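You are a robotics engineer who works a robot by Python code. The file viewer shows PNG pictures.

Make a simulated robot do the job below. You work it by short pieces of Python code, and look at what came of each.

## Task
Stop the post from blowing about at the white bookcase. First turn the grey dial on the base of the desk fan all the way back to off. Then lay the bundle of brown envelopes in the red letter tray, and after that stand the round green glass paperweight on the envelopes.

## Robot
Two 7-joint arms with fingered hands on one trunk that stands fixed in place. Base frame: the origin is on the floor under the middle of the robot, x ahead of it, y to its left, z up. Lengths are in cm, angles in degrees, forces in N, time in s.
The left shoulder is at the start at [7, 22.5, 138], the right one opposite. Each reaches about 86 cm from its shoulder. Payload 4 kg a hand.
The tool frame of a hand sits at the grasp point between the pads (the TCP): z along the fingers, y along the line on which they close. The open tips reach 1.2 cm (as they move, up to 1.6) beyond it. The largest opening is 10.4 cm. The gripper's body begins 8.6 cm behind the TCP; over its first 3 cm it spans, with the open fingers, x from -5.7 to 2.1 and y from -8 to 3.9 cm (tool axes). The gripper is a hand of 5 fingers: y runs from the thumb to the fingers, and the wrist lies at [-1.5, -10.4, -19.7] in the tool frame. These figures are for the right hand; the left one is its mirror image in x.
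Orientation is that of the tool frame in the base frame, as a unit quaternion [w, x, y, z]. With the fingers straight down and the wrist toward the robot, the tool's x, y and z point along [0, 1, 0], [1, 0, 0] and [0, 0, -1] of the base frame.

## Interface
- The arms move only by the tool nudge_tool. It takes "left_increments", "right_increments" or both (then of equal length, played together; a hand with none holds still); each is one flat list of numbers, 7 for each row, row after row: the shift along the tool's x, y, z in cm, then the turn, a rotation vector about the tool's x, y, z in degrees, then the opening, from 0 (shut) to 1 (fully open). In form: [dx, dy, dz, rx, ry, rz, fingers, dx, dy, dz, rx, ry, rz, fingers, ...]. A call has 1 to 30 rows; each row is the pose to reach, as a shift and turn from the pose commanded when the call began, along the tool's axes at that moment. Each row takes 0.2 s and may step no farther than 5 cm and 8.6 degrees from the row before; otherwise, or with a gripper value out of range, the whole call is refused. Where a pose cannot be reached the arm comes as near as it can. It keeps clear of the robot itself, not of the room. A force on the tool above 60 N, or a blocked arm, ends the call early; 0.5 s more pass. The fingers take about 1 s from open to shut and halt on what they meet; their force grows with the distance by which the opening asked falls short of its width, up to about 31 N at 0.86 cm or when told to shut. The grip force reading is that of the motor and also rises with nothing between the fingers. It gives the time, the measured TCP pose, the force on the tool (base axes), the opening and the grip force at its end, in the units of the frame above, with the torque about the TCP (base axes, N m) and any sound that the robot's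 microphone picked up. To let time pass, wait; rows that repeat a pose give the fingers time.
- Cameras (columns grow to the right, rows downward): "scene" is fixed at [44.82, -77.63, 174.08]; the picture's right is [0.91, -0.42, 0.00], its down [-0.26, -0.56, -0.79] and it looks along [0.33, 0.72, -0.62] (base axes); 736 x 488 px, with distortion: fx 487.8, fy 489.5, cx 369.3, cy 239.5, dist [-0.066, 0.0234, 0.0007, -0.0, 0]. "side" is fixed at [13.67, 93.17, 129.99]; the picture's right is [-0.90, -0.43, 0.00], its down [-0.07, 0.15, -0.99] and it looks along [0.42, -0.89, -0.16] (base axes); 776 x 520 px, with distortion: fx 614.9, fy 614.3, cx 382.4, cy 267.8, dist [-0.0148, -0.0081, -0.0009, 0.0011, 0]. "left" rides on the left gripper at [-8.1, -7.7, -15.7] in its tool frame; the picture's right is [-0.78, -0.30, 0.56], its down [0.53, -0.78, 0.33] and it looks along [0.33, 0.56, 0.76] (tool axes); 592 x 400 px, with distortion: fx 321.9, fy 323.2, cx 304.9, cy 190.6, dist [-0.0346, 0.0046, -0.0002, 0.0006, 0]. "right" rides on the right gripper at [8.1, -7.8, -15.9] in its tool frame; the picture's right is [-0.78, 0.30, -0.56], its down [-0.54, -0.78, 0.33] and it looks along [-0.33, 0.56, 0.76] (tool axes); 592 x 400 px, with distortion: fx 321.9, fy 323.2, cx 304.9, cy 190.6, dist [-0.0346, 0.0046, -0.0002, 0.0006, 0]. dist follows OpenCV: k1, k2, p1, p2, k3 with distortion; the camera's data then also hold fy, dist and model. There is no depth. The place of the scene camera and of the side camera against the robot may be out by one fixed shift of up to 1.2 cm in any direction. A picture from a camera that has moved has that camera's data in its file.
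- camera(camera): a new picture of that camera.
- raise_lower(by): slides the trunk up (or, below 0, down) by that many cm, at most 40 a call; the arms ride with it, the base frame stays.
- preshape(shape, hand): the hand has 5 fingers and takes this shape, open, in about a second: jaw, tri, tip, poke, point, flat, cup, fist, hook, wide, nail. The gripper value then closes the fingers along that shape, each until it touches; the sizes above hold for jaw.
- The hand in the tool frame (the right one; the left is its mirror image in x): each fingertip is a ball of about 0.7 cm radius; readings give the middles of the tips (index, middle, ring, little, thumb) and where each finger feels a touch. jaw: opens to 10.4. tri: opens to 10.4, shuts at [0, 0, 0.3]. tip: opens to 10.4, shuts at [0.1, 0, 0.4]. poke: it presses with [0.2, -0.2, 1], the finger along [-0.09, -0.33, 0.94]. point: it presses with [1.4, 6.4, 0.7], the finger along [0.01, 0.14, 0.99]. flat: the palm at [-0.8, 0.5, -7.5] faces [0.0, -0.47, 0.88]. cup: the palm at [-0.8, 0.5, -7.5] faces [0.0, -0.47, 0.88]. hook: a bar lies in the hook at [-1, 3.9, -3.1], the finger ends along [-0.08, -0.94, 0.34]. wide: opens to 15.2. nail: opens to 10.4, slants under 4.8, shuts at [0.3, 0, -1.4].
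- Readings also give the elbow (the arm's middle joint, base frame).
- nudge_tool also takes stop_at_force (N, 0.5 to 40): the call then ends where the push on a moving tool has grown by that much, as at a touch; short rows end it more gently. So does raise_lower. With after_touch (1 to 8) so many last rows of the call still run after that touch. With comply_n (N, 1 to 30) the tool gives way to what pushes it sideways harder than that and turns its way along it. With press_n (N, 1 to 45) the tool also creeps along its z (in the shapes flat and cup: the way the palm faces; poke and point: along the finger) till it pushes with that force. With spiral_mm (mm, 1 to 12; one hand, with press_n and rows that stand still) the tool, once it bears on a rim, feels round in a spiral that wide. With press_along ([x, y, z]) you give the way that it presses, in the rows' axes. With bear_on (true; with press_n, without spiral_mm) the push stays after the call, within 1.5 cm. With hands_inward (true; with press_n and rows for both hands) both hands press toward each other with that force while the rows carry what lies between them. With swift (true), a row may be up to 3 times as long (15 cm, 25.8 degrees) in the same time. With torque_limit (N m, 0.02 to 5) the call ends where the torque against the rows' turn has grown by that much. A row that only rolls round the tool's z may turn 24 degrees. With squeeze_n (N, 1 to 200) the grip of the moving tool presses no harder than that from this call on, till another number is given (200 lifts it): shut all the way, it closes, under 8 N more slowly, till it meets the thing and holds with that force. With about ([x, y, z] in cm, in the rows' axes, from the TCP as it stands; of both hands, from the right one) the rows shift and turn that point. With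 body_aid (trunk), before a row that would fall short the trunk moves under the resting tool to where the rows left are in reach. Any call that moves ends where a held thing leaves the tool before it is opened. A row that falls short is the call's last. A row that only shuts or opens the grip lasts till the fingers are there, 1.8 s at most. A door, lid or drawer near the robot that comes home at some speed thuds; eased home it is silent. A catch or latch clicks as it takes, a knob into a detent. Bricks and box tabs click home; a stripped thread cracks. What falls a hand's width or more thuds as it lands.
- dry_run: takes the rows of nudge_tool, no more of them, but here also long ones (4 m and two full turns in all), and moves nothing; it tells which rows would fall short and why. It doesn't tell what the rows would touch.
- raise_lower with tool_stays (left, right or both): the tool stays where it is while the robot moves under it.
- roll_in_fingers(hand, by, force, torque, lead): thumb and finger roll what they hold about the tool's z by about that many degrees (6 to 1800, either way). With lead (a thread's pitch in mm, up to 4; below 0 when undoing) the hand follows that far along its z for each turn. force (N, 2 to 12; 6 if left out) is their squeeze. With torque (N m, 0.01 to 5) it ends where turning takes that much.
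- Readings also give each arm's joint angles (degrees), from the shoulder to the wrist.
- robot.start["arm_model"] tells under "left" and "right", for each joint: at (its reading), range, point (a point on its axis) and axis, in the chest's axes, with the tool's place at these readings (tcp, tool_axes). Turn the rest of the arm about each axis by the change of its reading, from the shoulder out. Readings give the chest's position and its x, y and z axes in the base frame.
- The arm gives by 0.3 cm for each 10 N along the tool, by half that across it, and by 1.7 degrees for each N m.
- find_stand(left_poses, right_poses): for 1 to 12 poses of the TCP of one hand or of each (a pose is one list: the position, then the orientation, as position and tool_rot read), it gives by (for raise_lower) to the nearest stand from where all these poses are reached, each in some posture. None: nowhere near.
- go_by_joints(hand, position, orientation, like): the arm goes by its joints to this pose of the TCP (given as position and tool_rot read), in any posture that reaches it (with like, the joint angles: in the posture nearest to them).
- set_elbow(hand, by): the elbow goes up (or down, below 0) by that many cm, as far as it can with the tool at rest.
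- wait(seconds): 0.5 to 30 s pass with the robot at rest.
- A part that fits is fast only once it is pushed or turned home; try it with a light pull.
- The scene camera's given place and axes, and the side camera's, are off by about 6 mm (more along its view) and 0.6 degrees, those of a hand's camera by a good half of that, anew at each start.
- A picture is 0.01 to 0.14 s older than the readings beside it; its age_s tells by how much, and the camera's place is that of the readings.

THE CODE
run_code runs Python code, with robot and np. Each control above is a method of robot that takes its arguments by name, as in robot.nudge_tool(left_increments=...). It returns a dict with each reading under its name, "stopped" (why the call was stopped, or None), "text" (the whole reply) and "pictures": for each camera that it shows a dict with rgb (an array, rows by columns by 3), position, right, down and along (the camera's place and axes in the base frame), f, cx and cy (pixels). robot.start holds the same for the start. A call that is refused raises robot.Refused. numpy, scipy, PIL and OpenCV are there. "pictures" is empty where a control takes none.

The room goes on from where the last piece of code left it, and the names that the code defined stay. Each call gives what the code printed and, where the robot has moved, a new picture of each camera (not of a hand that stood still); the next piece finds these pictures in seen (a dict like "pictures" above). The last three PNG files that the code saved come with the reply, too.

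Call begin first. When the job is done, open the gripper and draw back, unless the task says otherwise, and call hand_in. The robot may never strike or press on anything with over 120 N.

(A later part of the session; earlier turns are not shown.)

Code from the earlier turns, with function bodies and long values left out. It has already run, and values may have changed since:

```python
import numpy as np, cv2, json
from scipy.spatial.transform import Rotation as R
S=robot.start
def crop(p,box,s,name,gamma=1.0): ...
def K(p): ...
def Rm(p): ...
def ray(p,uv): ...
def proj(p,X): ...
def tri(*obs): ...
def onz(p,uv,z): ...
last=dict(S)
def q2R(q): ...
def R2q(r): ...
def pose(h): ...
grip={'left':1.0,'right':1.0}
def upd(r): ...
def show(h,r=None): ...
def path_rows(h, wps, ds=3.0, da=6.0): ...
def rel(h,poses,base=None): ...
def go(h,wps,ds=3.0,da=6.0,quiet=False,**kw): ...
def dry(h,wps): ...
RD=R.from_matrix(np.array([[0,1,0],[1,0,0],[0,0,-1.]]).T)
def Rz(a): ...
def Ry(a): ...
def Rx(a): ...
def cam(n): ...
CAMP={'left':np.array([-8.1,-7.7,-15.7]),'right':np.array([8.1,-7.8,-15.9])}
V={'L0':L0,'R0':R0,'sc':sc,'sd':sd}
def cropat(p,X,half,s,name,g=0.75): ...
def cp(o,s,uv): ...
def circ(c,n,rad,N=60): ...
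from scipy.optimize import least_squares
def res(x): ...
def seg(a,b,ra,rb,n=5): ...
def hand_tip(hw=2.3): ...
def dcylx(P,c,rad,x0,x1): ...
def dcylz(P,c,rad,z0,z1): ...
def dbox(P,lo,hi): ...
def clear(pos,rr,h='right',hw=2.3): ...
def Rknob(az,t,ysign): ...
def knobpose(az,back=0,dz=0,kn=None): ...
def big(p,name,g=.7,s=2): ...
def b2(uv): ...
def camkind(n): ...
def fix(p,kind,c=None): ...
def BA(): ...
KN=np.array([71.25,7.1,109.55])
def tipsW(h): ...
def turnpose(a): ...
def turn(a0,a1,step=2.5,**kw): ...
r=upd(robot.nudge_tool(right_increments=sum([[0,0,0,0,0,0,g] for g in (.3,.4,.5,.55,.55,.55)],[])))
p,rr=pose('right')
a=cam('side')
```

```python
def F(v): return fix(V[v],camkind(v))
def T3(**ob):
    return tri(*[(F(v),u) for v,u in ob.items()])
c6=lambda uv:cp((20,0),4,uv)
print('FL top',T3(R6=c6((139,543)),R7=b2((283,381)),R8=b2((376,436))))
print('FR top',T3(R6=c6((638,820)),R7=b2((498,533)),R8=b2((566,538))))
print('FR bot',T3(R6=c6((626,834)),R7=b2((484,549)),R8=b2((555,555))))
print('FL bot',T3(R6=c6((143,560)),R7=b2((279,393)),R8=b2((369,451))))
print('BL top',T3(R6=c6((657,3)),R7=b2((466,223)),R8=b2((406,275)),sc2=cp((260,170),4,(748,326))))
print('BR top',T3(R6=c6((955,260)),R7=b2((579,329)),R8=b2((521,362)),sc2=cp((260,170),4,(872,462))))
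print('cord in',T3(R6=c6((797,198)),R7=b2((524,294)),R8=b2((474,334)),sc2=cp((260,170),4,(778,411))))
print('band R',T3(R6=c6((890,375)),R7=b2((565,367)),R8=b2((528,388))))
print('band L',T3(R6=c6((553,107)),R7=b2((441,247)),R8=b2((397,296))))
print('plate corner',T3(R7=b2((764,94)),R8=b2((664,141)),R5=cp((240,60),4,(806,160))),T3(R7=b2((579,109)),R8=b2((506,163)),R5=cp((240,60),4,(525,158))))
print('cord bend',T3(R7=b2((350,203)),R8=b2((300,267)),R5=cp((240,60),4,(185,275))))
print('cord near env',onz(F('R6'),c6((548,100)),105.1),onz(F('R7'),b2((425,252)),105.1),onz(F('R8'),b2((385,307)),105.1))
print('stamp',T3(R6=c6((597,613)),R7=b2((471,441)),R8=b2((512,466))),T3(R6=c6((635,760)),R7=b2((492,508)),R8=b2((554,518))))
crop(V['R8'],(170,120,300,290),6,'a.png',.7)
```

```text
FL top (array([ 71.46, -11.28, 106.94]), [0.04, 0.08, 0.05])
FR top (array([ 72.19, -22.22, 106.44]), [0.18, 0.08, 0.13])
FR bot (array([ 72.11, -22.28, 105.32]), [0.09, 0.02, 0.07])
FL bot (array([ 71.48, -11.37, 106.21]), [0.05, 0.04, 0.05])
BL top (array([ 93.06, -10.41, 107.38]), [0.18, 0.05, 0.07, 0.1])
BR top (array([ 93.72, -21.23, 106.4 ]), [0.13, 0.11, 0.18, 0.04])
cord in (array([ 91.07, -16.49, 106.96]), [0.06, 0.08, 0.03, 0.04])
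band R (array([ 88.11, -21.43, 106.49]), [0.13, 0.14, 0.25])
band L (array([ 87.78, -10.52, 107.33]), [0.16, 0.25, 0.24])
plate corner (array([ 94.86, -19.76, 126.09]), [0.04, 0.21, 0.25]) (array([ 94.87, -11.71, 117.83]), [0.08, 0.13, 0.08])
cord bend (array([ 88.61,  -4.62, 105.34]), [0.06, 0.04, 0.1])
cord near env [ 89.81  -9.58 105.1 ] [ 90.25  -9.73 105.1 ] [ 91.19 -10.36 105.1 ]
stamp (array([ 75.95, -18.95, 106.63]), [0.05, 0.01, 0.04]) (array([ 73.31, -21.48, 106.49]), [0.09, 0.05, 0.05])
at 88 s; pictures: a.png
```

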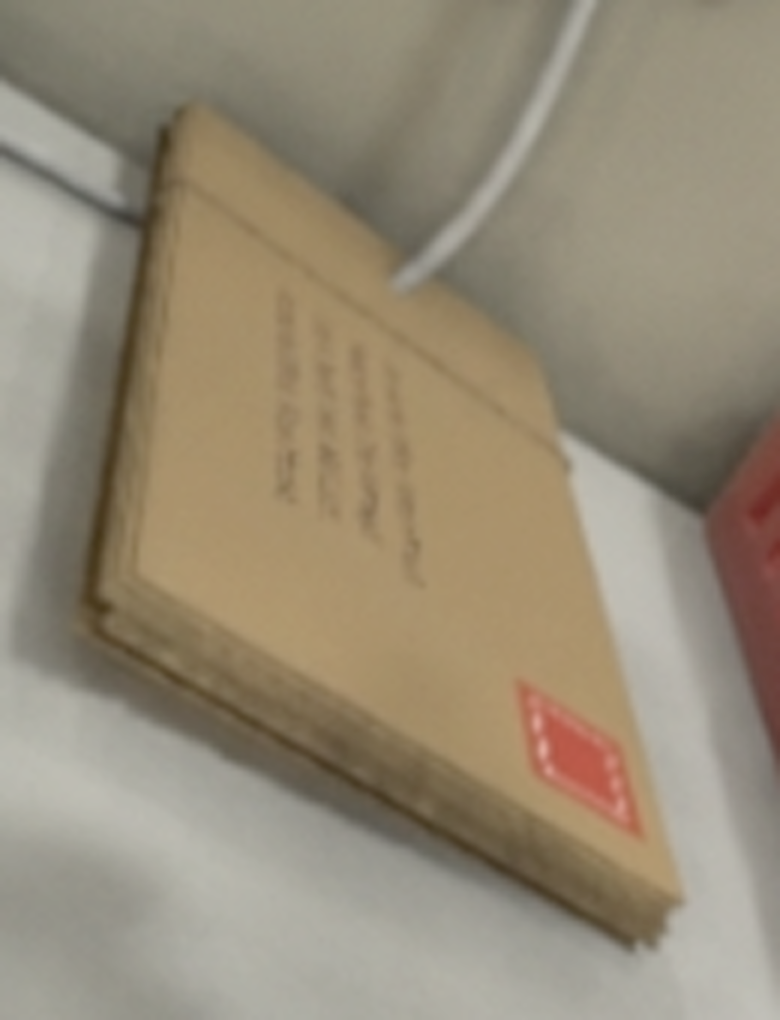

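```python
def campose(h,cpos,rr): return np.array(cpos)-rr.apply(CAMP[h])
rr=Rknob(-35,68,1); p=campose('right',[48,-2,106.6],rr); print(p)
wps=[([54,-14,120],Rz(10)*Ry(-20)*RD,.55),([55,-8,116],Rknob(-10,55,1),.55),(p,rr,.55)]
d=dry('right',wps)
```

```text
[ 67.03558258  -5.80681662 108.15394439]
every row is in reach
right fingertips at the last pose, as now bent (base frame): [[69.4, -3.1, 108.1], [63.6, -3.8, 110.8], [63.2, -4.0, 112.6], [63.0, -4.0, 113.9], [65.2, -9.1, 108.1]]
at 88 s; pictures: scene, side
```

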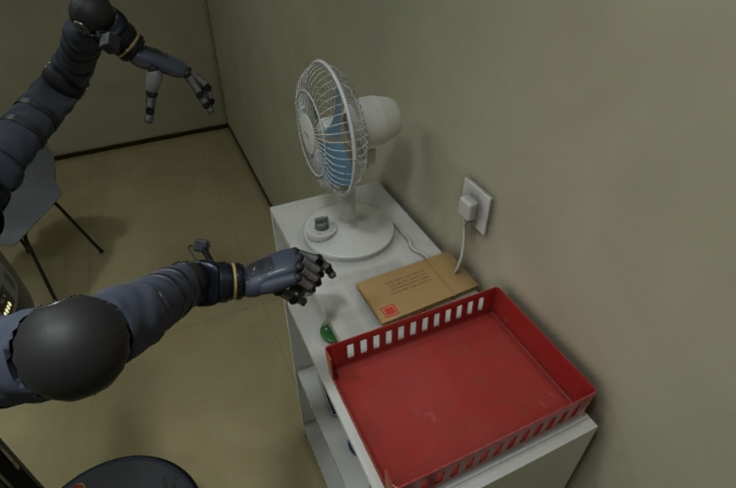

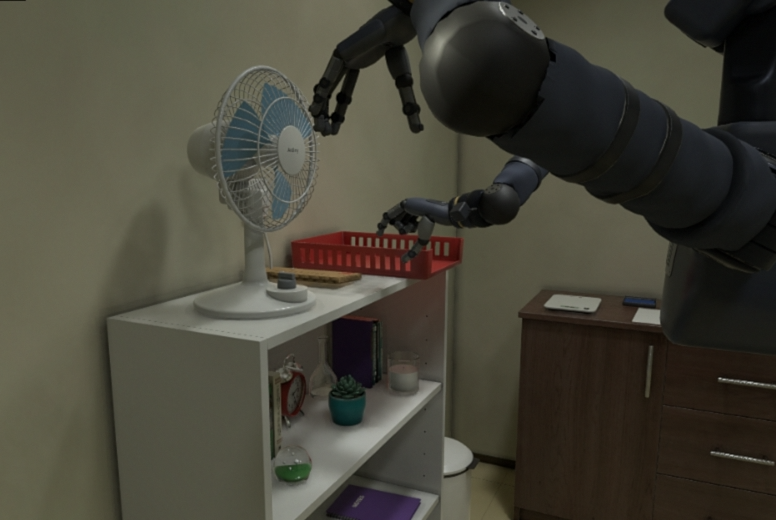

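```python
rr=Rknob(-42,62,1); p=campose('right',[46,-2,107.2],rr); print(p)
wps=[([54,-14,120],Rz(10)*Ry(-20)*RD,.8),([55,-8,116],Rknob(-10,55,1),.8),(p,rr,.8)]
go('right',wps)
V['R9']=cam('right'); cropat(F('R9'),[80,-15,105.5],90,6,'a.png',.6)
```

```text
[ 64.47810133  -8.14182188 106.88727765]
right t 94.1 pos [ 64.36  -8.18 106.98] F [-0.1, 0.8, 1.2] T [-0.02, 0.0, 0.02] w 8.55 gf 0.1 stop None
   err [-0.12 -0.04  0.09] 0.1 J [108.8, 15.5, -126.9, 103.8, -153.7, 69.8, -132.7] elbow [38.0, -29.82, 134.28]
a.png origin 197 170 scale 6
at 94 s; pictures: scene, right, side, a.png
```

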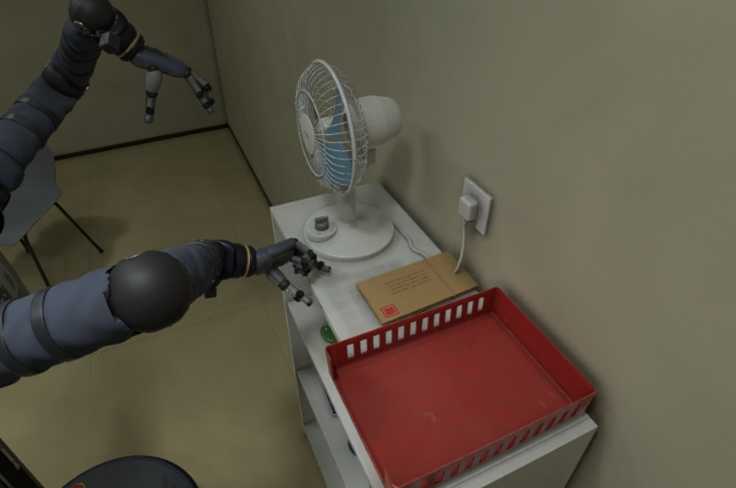

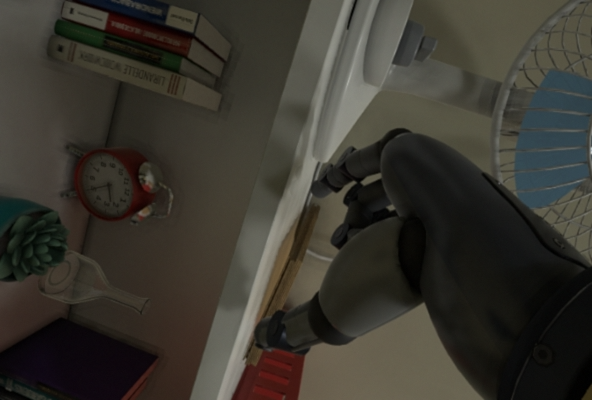

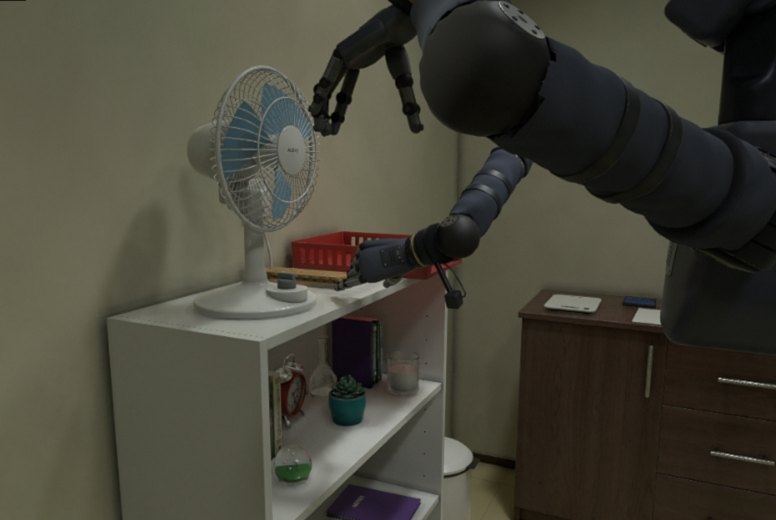

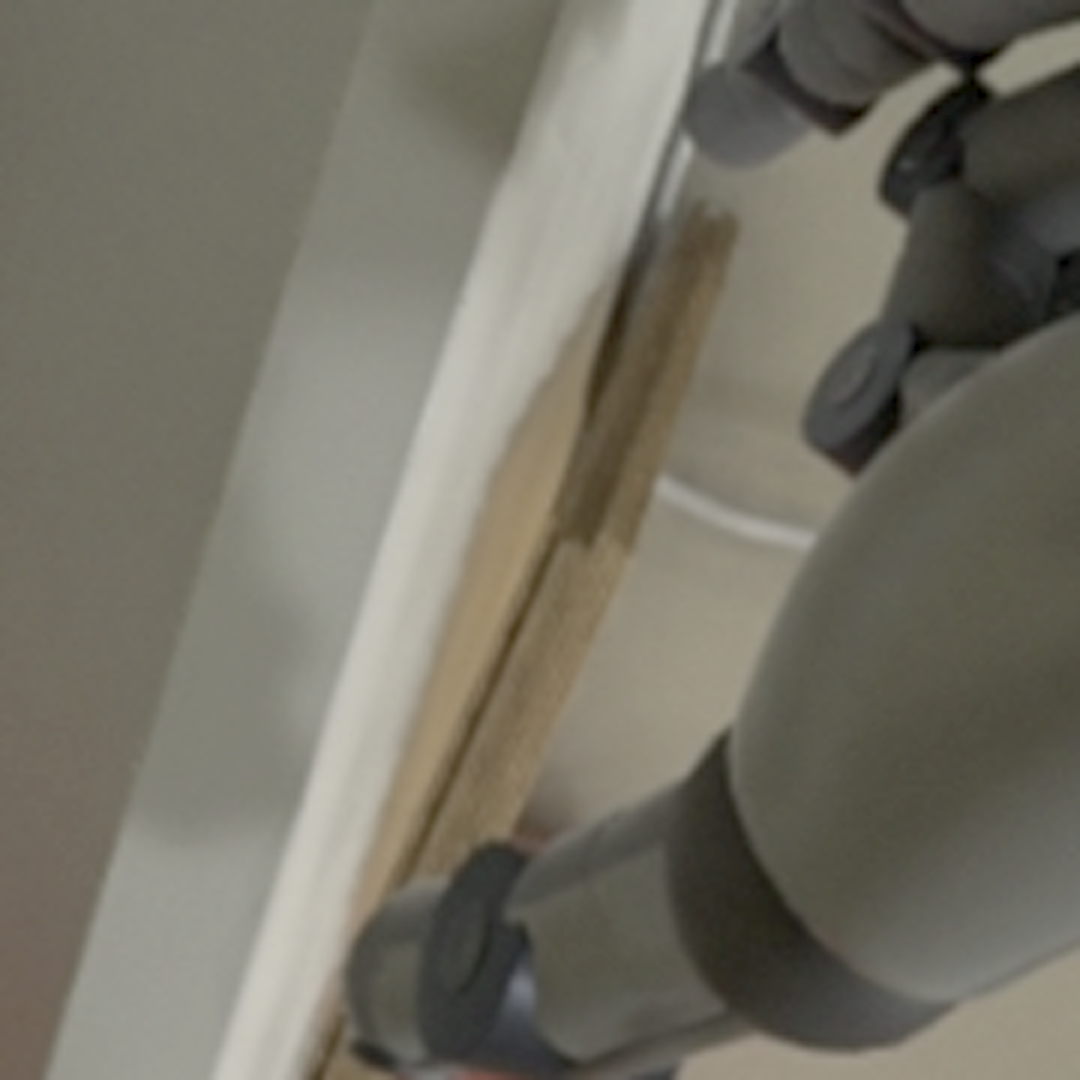

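```python
go('right',[([58,-10,114],Rknob(-20,55,1),.8),([60,-17,118],Rknob(2.5,32,1),.8)])
r=upd(robot.preshape(shape='wide',hand='right'));grip['right']=1;print(last['right_grip_width'],last['right_fingertips'])
for g in (.72,.88):
    r=upd(robot.nudge_tool(right_increments=[0,0,0,0,0,0,g]*4));grip['right']=g;print(g,last['right_grip_width'],last['right_fingertips'])
```

```text
right t 95.9 pos [ 59.08 -13.28 115.88] F [-0.2, -0.1, 0.3] T [0.02, 0.0, -0.01] w 8.55 gf 0.0 stop None
    right hand out of reach, approached as far as the arm can: row 7 (row 7: joint 3, 7 at its end (1 is at the shoulder); short by 0.3 cm and 1.0 degrees)
   err [-0.92  3.72 -2.12] 17.2 J [141.7, 35.2, -146.8, 114.1, -117.9, 10.4, -171.7] elbow [25.77, -40.84, 146.0]
15.09 [[0.59, 8.24, -1.38], [-1.2, 8.06, -1.18], [-2.81, 7.89, -1.42], [-4.72, 6.99, -2.91], [0.06, -8.27, -1.45]]
0.72 10.72 [[0.56, 5.93, 0.23], [-1.08, 6.19, 0.28], [-2.78, 6.26, -0.08], [-4.31, 5.98, -2.05], [-0.02, -6.18, 0.01]]
0.88 13.4 [[0.58, 7.34, -0.66], [-1.11, 7.41, -0.59], [-2.86, 7.48, -0.9], [-4.33, 7.03, -2.88], [-0.01, -7.42, -0.68]]
at 100 s; pictures: scene, right, side
```

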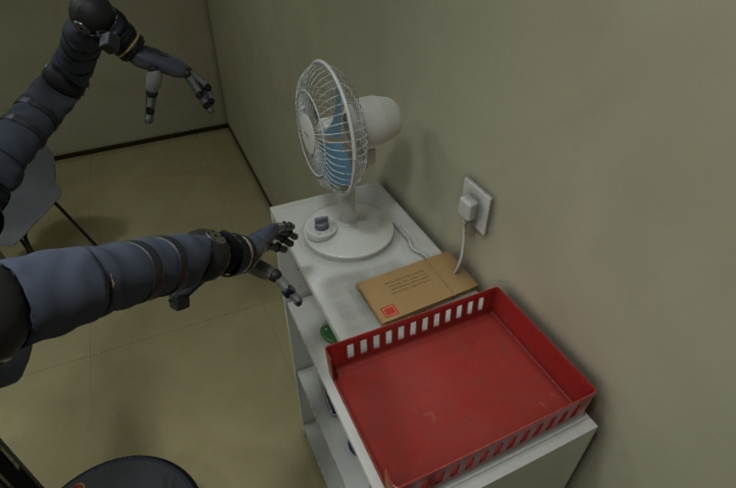

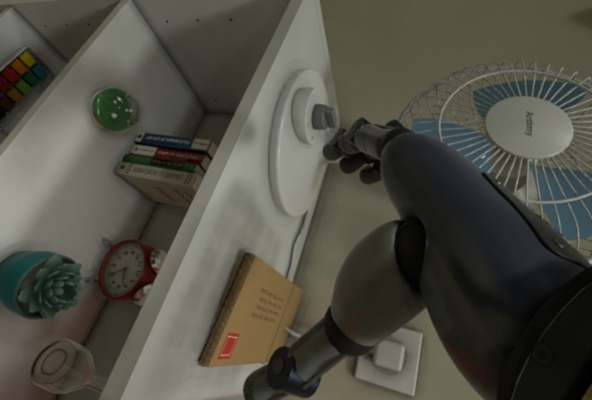

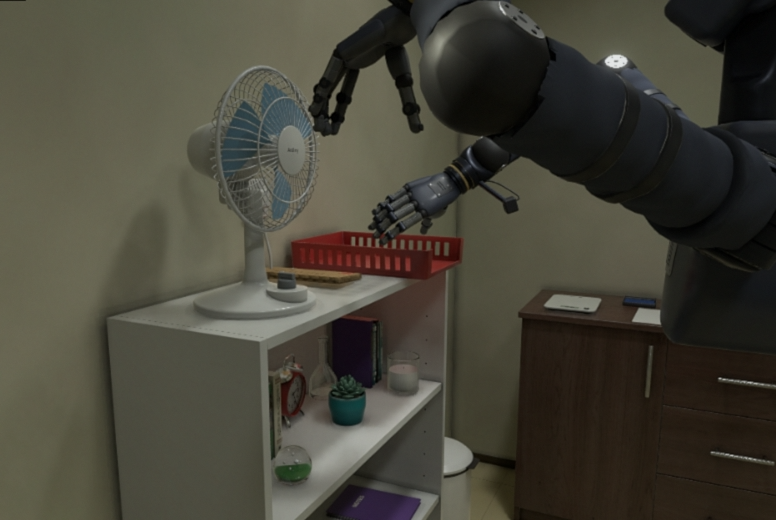

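```python
AM=S['arm_model']
def FK(h,q,cz=None,full=False):
    m=AM[h]; Rc=np.eye(3); t=np.zeros(3); pts=[]
    for i in range(7):
        a=np.array(m['axis'][i]);a=a/np.linalg.norm(a);p=np.array(m['point'][i])
        pts.append(Rc@p+t)
        Ri=R.from_rotvec(a*np.radians(q[i]-m['at'][i])).as_matrix()
        t=Rc@(p-Ri@p)+t; Rc=Rc@Ri
    c=np.array([0,0,last['chest position'][2] if cz is None else cz])
    pos=Rc@np.array(m['tcp'])+t+c; rot=R.from_matrix(Rc@np.array(m['tool_axes']).T)
    return (pos,rot,np.array(pts)+c) if full else (pos,rot)
p,rr=FK('right',last['right_joint angles']);print(p,pose('right')[0],np.degrees((rr.inv()*pose('right')[1]).magnitude()))
def IK(h,pos,rot,q0,cz=None,wc=0.02,wn=0.0):
    rg=np.array(AM[h]['range']);mid=rg.mean(1);half=(rg[:,1]-rg[:,0])/2; q0=np.clip(q0,rg[:,0]+.1,rg[:,1]-.1)
    def res(q):
        p,r=FK(h,q,cz); return np.r_[p-pos,np.degrees((rot.inv()*r).as_rotvec())*.4,wc*10*((q-mid)/half)**4,wn*(q-q0)]
    s=least_squares(res,q0,bounds=(rg[:,0],rg[:,1]),max_nfev=60)
    return s.x,float(np.linalg.norm(s.fun[:6])),float(np.min(half-np.abs(s.x-mid)))
rng=np.random.default_rng(0)
def IKall(h,pos,rot,cz=None,n=16):
    rg=np.array(AM[h]['range']);out=[]
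    for i in range(n):
        q,e,m=IK(h,np.array(pos,float),rot,rng.uniform(rg[:,0],rg[:,1]),cz)
        if e<.3 and not any(np.abs(q-o[0]).max()<15 for o in out): out.append((q,e,m))
    for q,e,m in out: print('  ',q.round(0),round(e,2),'margin',round(m),'elbow',FK(h,q,cz,True)[2][3].round(0))
    return out
for nm,pos,rot in [('grasp',[76,-16.6,106],Rknob(2.5,30,1)),('pulled',[68,-16.6,106],Rknob(2.5,30,1)),('pulled v',[69,-16.6,106],Rknob(2.5,12,1)),('tray',[70,-39.7,106],Rknob(0,30,1))]:
    print(nm);IKall('right',pos,rot,n=10)
```

```text
[ 58.95016858 -13.2319159  115.79400888] [ 58.99 -13.33 115.78] 0.06677002721690688
grasp
   [ 86.  25. -82.  42. -63.  59.  85.] 0.0 margin 40 elbow [ 38. -35. 123.]
   [  94.  -15.  105.   42.  -56.  -82. -135.] 0.0 margin 8 elbow [ 39. -16. 127.]
   [ 74.  19. -42.  42.  81. -72. -93.] 0.0 margin 40 elbow [ 38. -32. 118.]
pulled
   [ 76.  40. -69.  75.  99. -58. -75.] 0.0 margin 57 elbow [ 33. -42. 120.]
   [ 80.  41. -76.  75. -77.  54. 104.] 0.0 margin 61 elbow [ 33. -43. 121.]
   [ 65.  34. -48.  75.  85. -69. -75.] 0.0 margin 46 elbow [ 33. -40. 115.]
   [115. -20. 139.  75. 101.  74.  23.] 0.0 margin 3 elbow [ 36. -13. 137.]
pulled v
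   [103. -15. 123.  48.  98.  88.  53.] 0.0 margin 8 elbow [ 39. -15. 131.]
   [ 88.  28. -84.  48. -61.  72.  99.] 0.0 margin 43 elbow [ 37. -36. 124.]
   [  71.   19.  -36.   48. -103.   90.  102.] 0.01 margin 25 elbow [ 37. -32. 117.]
tray
   [ 98.   8. 114.  42. 110.  92.  29.] 0.0 margin 23 elbow [ 39. -29. 129.]
   [  75.   44.  -53.   42.  105.  -78. -109.] 0.0 margin 37 elbow [ 31. -44. 120.]
at 100 s; pictures: none, as the robot has not moved
```

```python
p,rr=pose('right')
wps=[([54,-14,120],Rknob(-30,45,1),.88),([46,-30,128],Rz(20)*Ry(-10)*RD,.88)]
d=dry('right',wps)
if 'every row' in d['text']:
    go('right',wps)
    tp=np.array([48,-30,128.]);tr=Rknob(0,25,1)
    q,e,m=IK('right',tp,tr,np.array([70,50,-55,110,90,-60,-60.]));print(q.round(),e,m)
    try:
        r=upd(robot.go_by_joints(hand='right',position=[float(x) for x in tp],orientation=R2q(tr),like=[float(x) for x in q]));show('right',r);print(last['right_joint angles'],last['right_elbow'])
    except robot.Refused as ex: print('refused',ex)
```

```text
every row is in reach
right fingertips at the last pose, as now bent (base frame): [[52.5, -26.9, 130.0], [53.2, -28.5, 129.9], [53.7, -30.1, 130.2], [53.5, -31.7, 132.2], [39.1, -32.4, 127.4]]
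right t 103.5 pos [ 46.05 -29.87 127.96] F [-1.2, 0.0, 0.0] T [0.0, 0.04, -0.06] w 13.4 gf 0.1 stop None
   err [ 0.05  0.13 -0.04] 0.2 J [148.5, 77.7, -113.5, 118.6, -81.0, 70.4, -156.2] elbow [12.28, -54.4, 132.31]
[104.  71. -68. 101. 121. -83. -60.] 0.000561592770002659 31.57375662470659
right t 108.6 pos [ 48.06 -30.   128.05] F [0.1, 0.0, 0.8] T [0.0, 0.01, -0.01] w 13.41 gf 0.1 stop None
[102.2, 71.2, -65.7, 100.8, 120.4, -83.8, -59.8] [18.93, -53.13, 128.87]
at 109 s; pictures: scene, right, side
```

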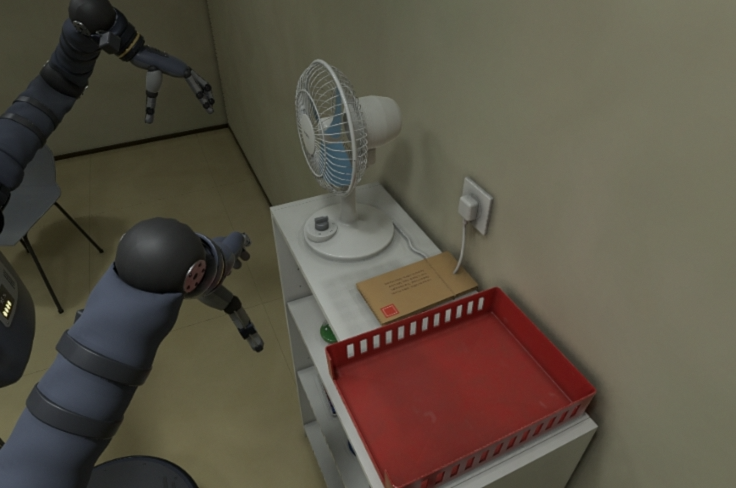

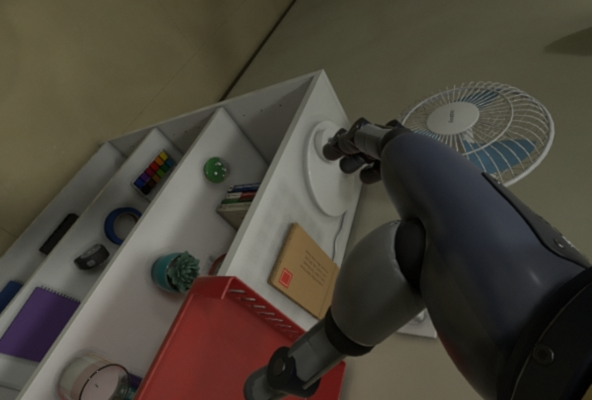

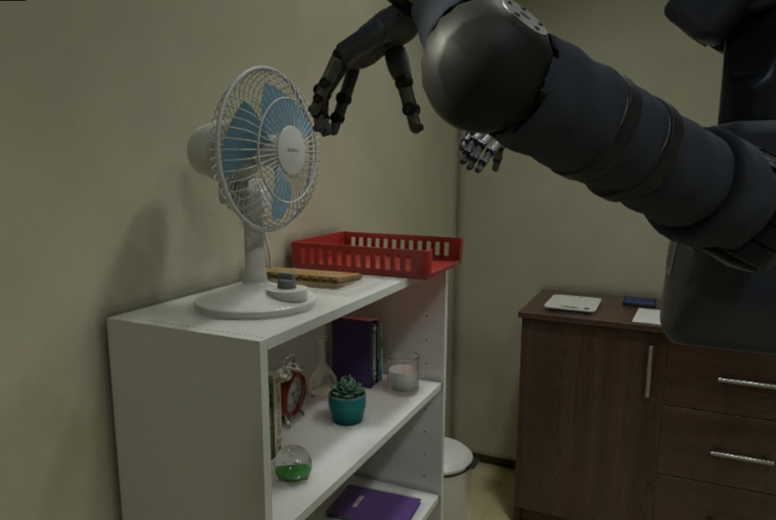

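```python
RG=Rz(2.5)*Rx(4.5)*Rknob(0,25,1); PG=np.array([75.6,-16.6,106.2])
wps=[([62,-18,118],RG,.86),(PG+[-2,0,4],RG,.86),(PG,RG,.86),(PG+[-8,0,0],RG,.86),(PG+[-8,0,12],RG,.86),([69,-39.7,118],Rknob(0,25,1),.86),([69,-39.7,106.2],Rknob(0,25,1),.86)]
d=dry('right',wps)
if 'every row' in d['text']:
    go('right',wps[:2])
    print(tipsW('right'))
    a=cam('right');V['R10']=a;big(a,'a.png')
```

```text
every row is in reach
right fingertips at the last pose, as now bent (base frame): [[68.0, -32.5, 106.5], [69.6, -32.4, 107.1], [71.0, -32.4, 108.1], [71.5, -32.8, 110.6], [68.5, -47.2, 106.7]]
right t 111.6 pos [ 73.52 -16.85 110.13] F [-0.7, -0.5, 0.7] T [0.0, 0.0, 0.01] w 13.3 gf 0.0 stop None
   err [-0.08 -0.25 -0.07] 0.3 J [84.9, 27.4, -70.6, 46.5, 111.1, -67.7, -87.2] elbow [37.29, -35.83, 123.57]
[[ 72.46  -9.72 110.97]
 [ 74.03  -9.49 111.65]
 [ 75.34  -9.65 112.61]
 [ 75.96 -10.25 115.02]
 [ 73.53 -24.2  110.22]]
at 112 s; pictures: scene, right, side, a.png
```

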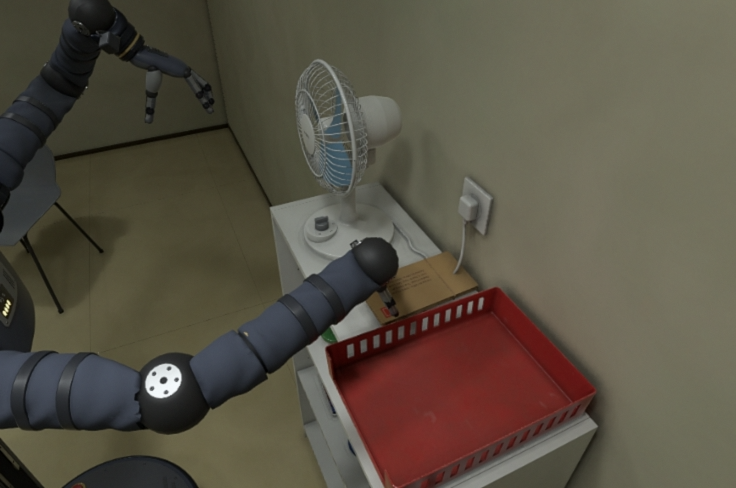

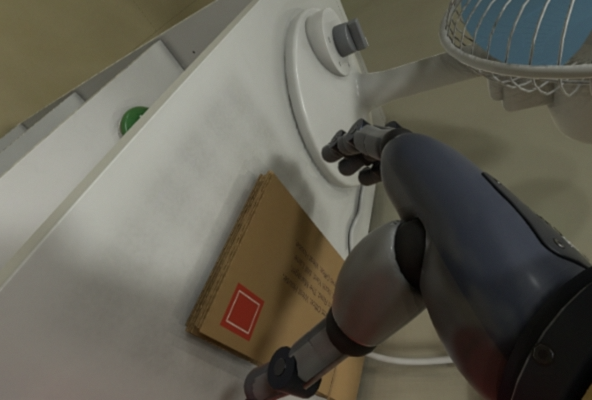

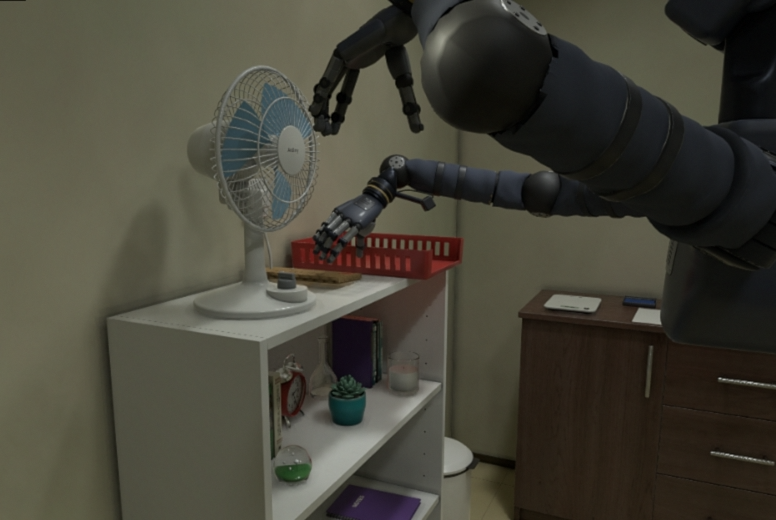

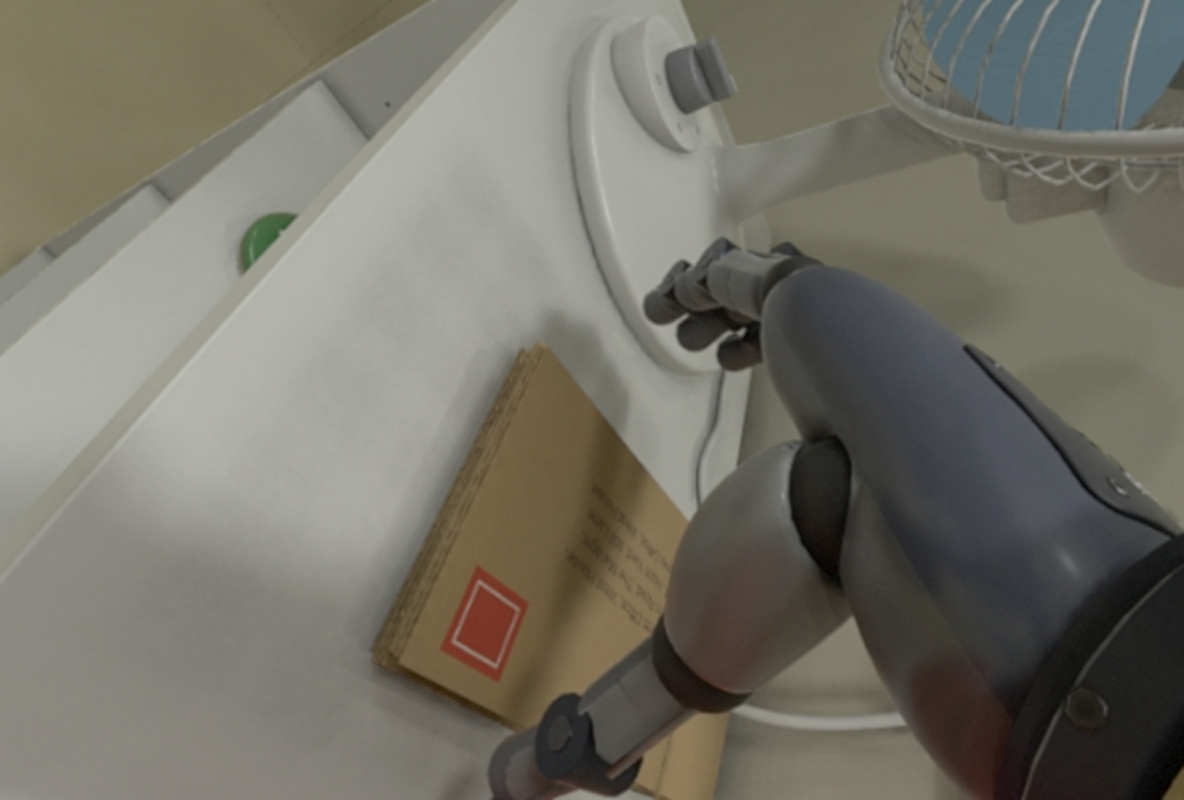

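```python
go('right',[(PG+[0,0,2],RG,.86)],ds=1,stop_at_force=3)
go('right',[(PG,RG,.86)],ds=.5,stop_at_force=3)
print(tipsW('right'))
a=cam('right');V['R11']=a;big(a,'a.png')
a=cam('side');crop(a,(250,220,390,310),7,'b.png',.7)
```

```text
right t 113.2 pos [ 75.52 -16.45 108.13] F [0.8, -0.7, -0.1] T [-0.01, 0.03, 0.0] w 13.3 gf 0.1 stop None
   err [-0.08  0.15 -0.07] 0.3 J [84.8, 20.5, -69.3, 32.6, 111.6, -69.7, -95.4] elbow [38.57, -32.52, 123.34]
right t 114.4 pos [ 75.7  -16.67 106.17] F [0.0, -0.9, 0.2] T [0.0, -0.03, -0.02] w 13.3 gf 0.1 stop None
   err [ 0.1  -0.07 -0.03] 0.2 J [83.1, 19.8, -68.6, 31.1, 111.3, -69.0, -97.4] elbow [38.35, -31.91, 122.45]
[[ 74.58  -9.55 107.01]
 [ 76.15  -9.31 107.69]
 [ 77.46  -9.45 108.65]
 [ 78.09 -10.05 111.06]
 [ 75.78 -24.02 106.26]]
at 114 s; pictures: scene, right, side, a.png, b.png
```

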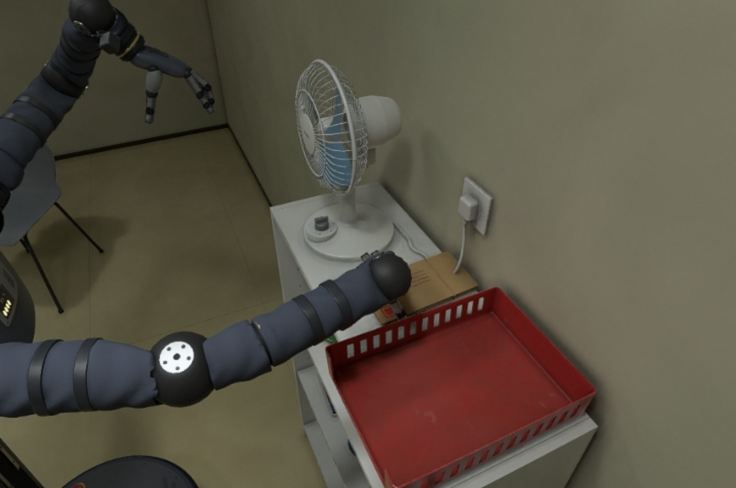

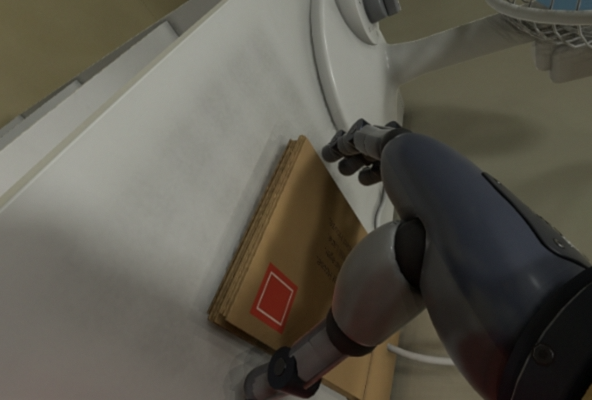

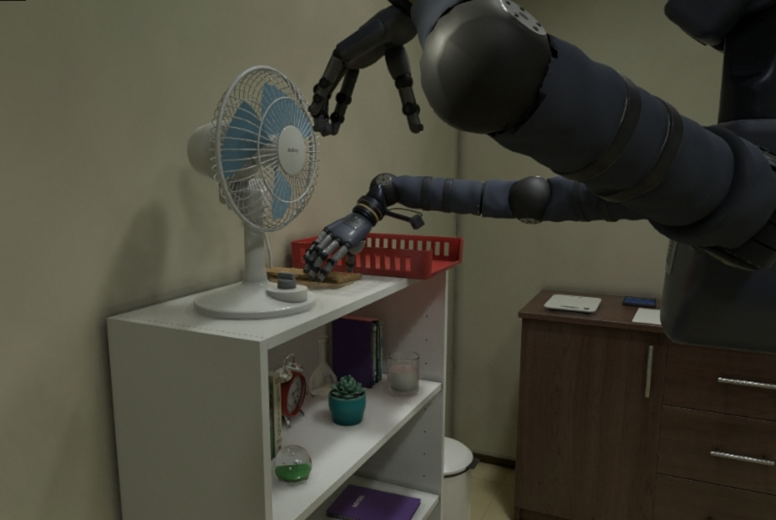

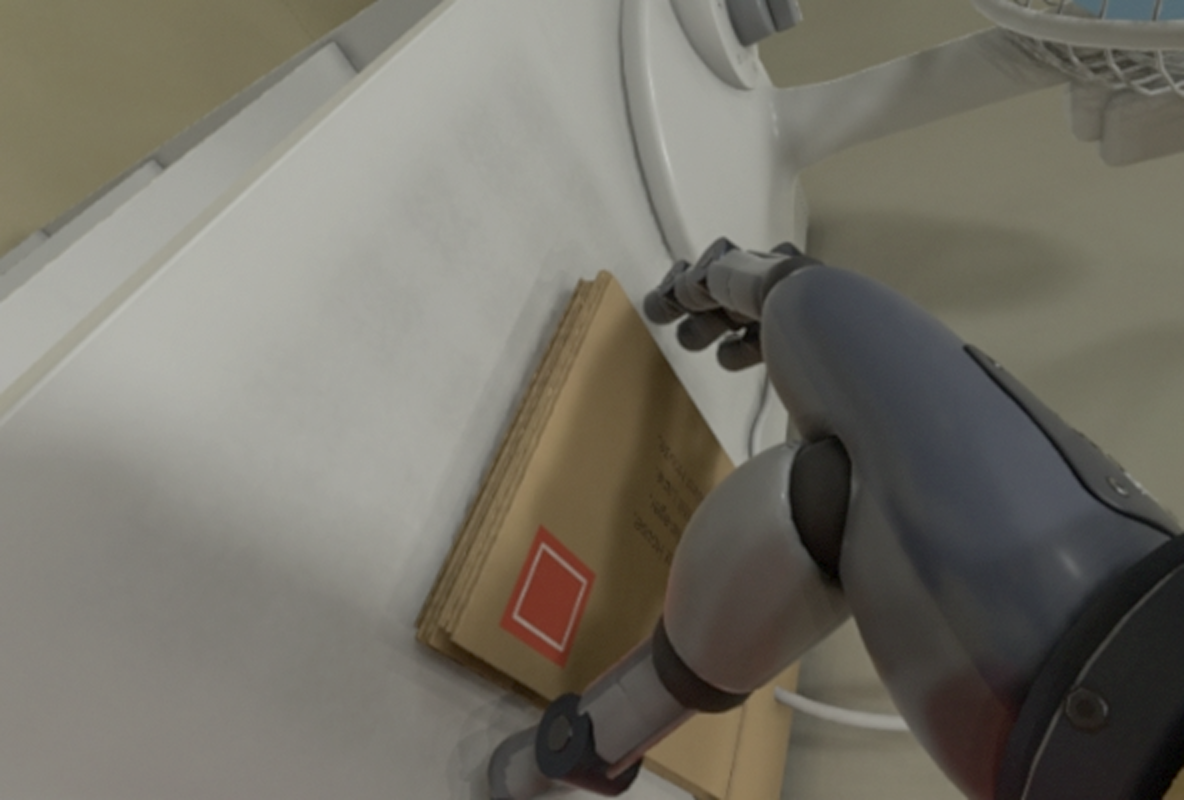

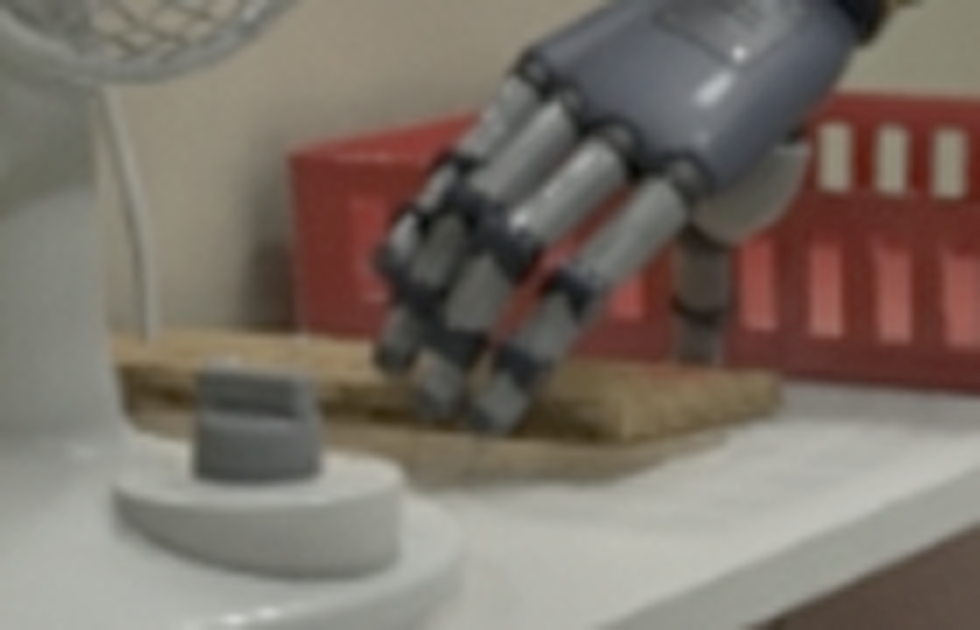

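```python
r=upd(robot.nudge_tool(right_increments=sum([[0,0,0,0,0,0,g] for g in (.82,.79,.76,.73,.70,.66,.63,.63,.63)],[]),squeeze_n=12));grip['right']=.63;show('right',r)
print(tipsW('right'),last.get('right_mean force'))
a=cam('right');V['R12']=a;big(a,'a.png')
a=cam('side');crop(a,(250,220,390,310),7,'b.png',.7)
```

```text
right t 117.7 pos [ 75.56 -16.56 106.86] F [-0.6, -2.7, 11.8] T [0.92, 0.01, 0.11] w 9.25 gf 4.5 stop None
    right_touch: [[0.62, 5.92, 0.82], -, -, -, [-0.1, -3.54, 0.72]]
[[ 75.22 -11.04 106.85]
 [ 76.46 -11.43 107.46]
 [ 77.76 -11.44 108.45]
 [ 78.57 -11.59 110.63]
 [ 75.88 -20.61 105.91]] [-0.19, -0.56, 2.75]
at 119 s; pictures: scene, right, side, a.png, b.png
```

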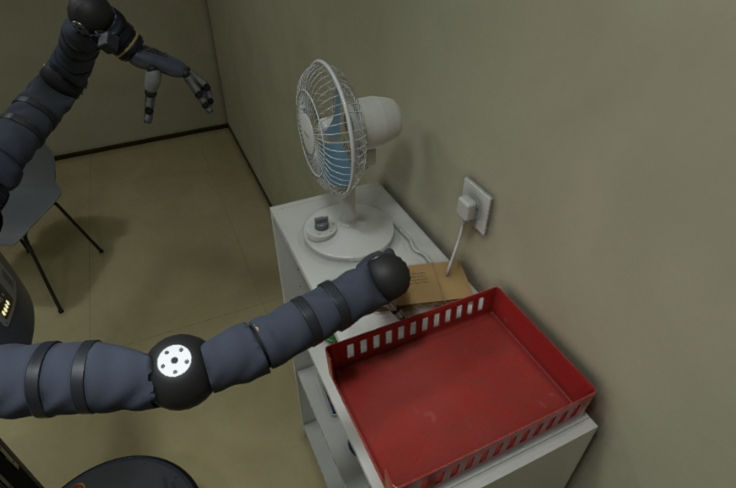

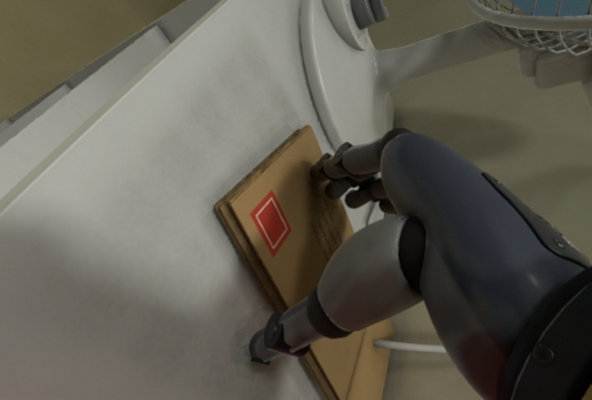

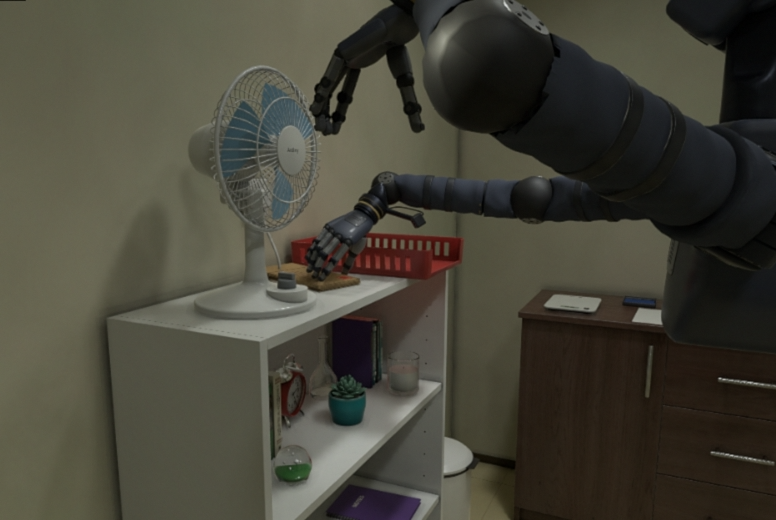

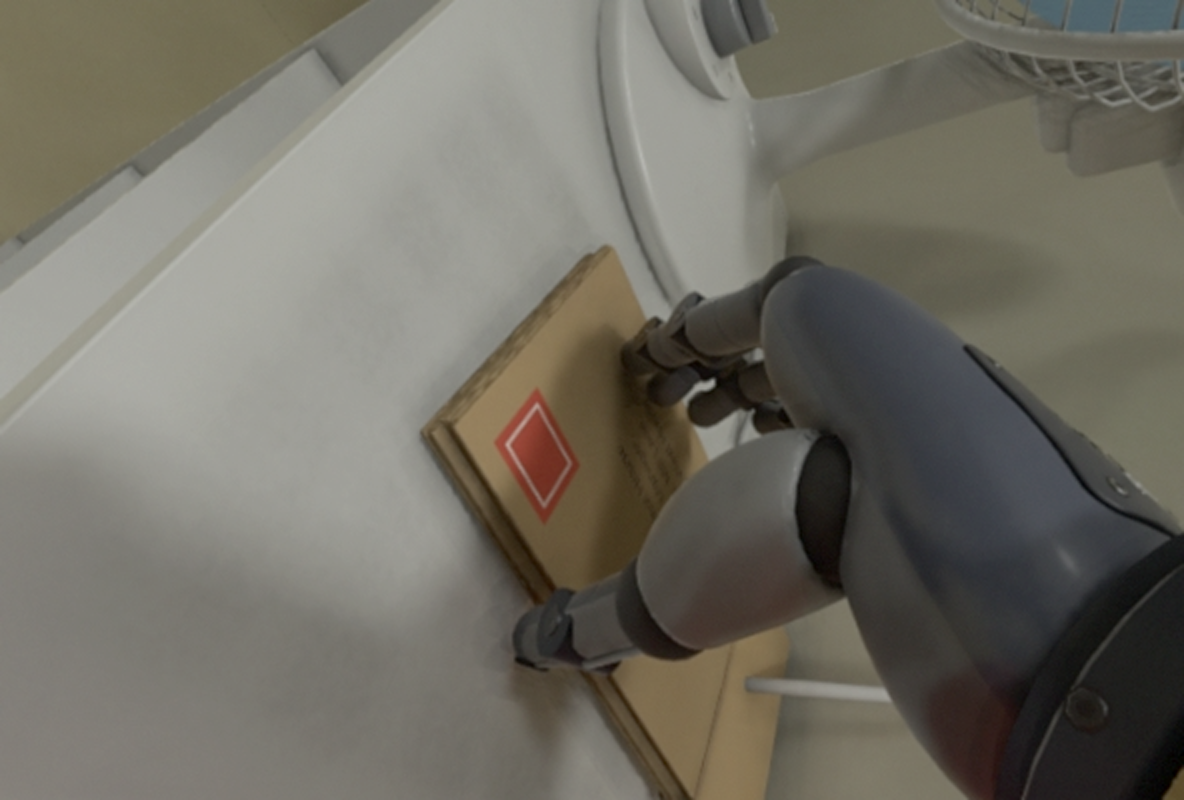

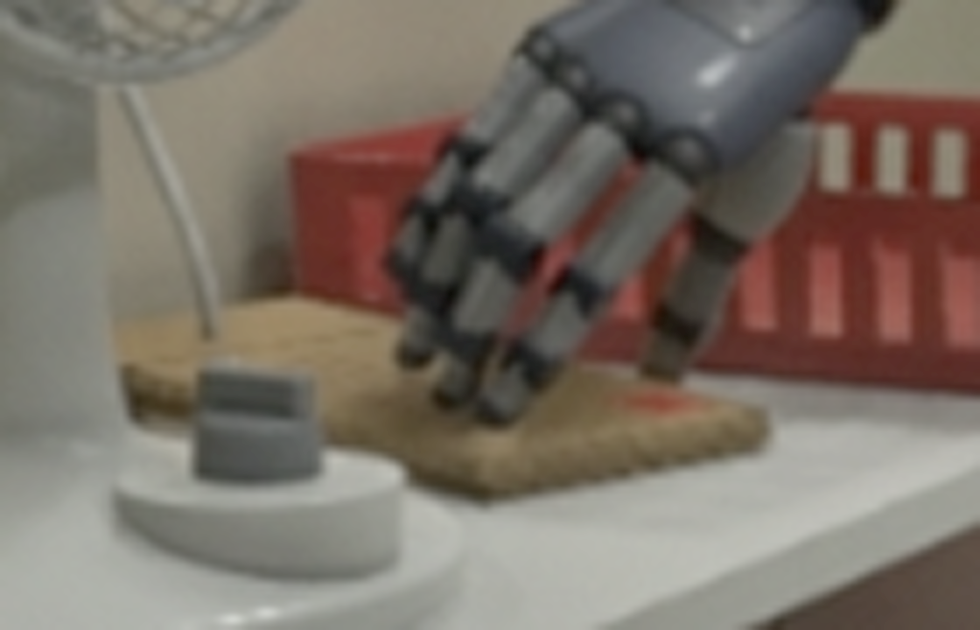

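```python
r=upd(robot.nudge_tool(right_increments=rel('right',[(PG+[0,0,z],RG,g) for z,g in [(.4,.63),(.8,.63),(1.2,.63),(1.6,.64),(2,.66),(2.5,.7),(3,.75),(4,.8),(5,.86)]],base=(PG,RG))));grip['right']=.86;show('right',r)
V['R13']=cam('right')
go('right',[([68,-22,118],Rknob(-30,25,1),.86),([68,-27,118],Rknob(-70,15,1),.86)])
V['R14']=cam('right');V['sc3']=cam('scene');V['sd3']=cam('side')
big(V['R14'],'a.png');crop(V['sc3'],(330,170,520,340),5,'b.png',.75);crop(V['sd3'],(250,220,390,310),7,'c.png',.7)
```

```text
right t 121.4 pos [ 75.57 -16.34 107.16] F [-0.5, -0.3, 3.3] T [0.22, -0.04, -0.01] w 9.69 gf 0.1 stop stopped in row 2 (right hand): the held thing left the tool; the commanded pose is now the measured one
    right_touch: [[0.95, 5.12, 1.01], -, -, -, -]
    stopped in row 2 (right hand): the held thing left the tool; the commanded pose is now the measured one
right t 124.6 pos [ 68.19 -27.08 117.84] F [-0.8, 0.5, 0.0] T [0.01, -0.01, -0.03] w 13.15 gf 0.1 stop None
   err [ 0.19 -0.08 -0.16] 0.4 J [100.4, 43.6, -85.5, 80.0, 71.7, -70.8, 13.4] elbow [31.64, -43.63, 130.29]
at 125 s; pictures: scene, right, side, a.png, b.png, c.png
```

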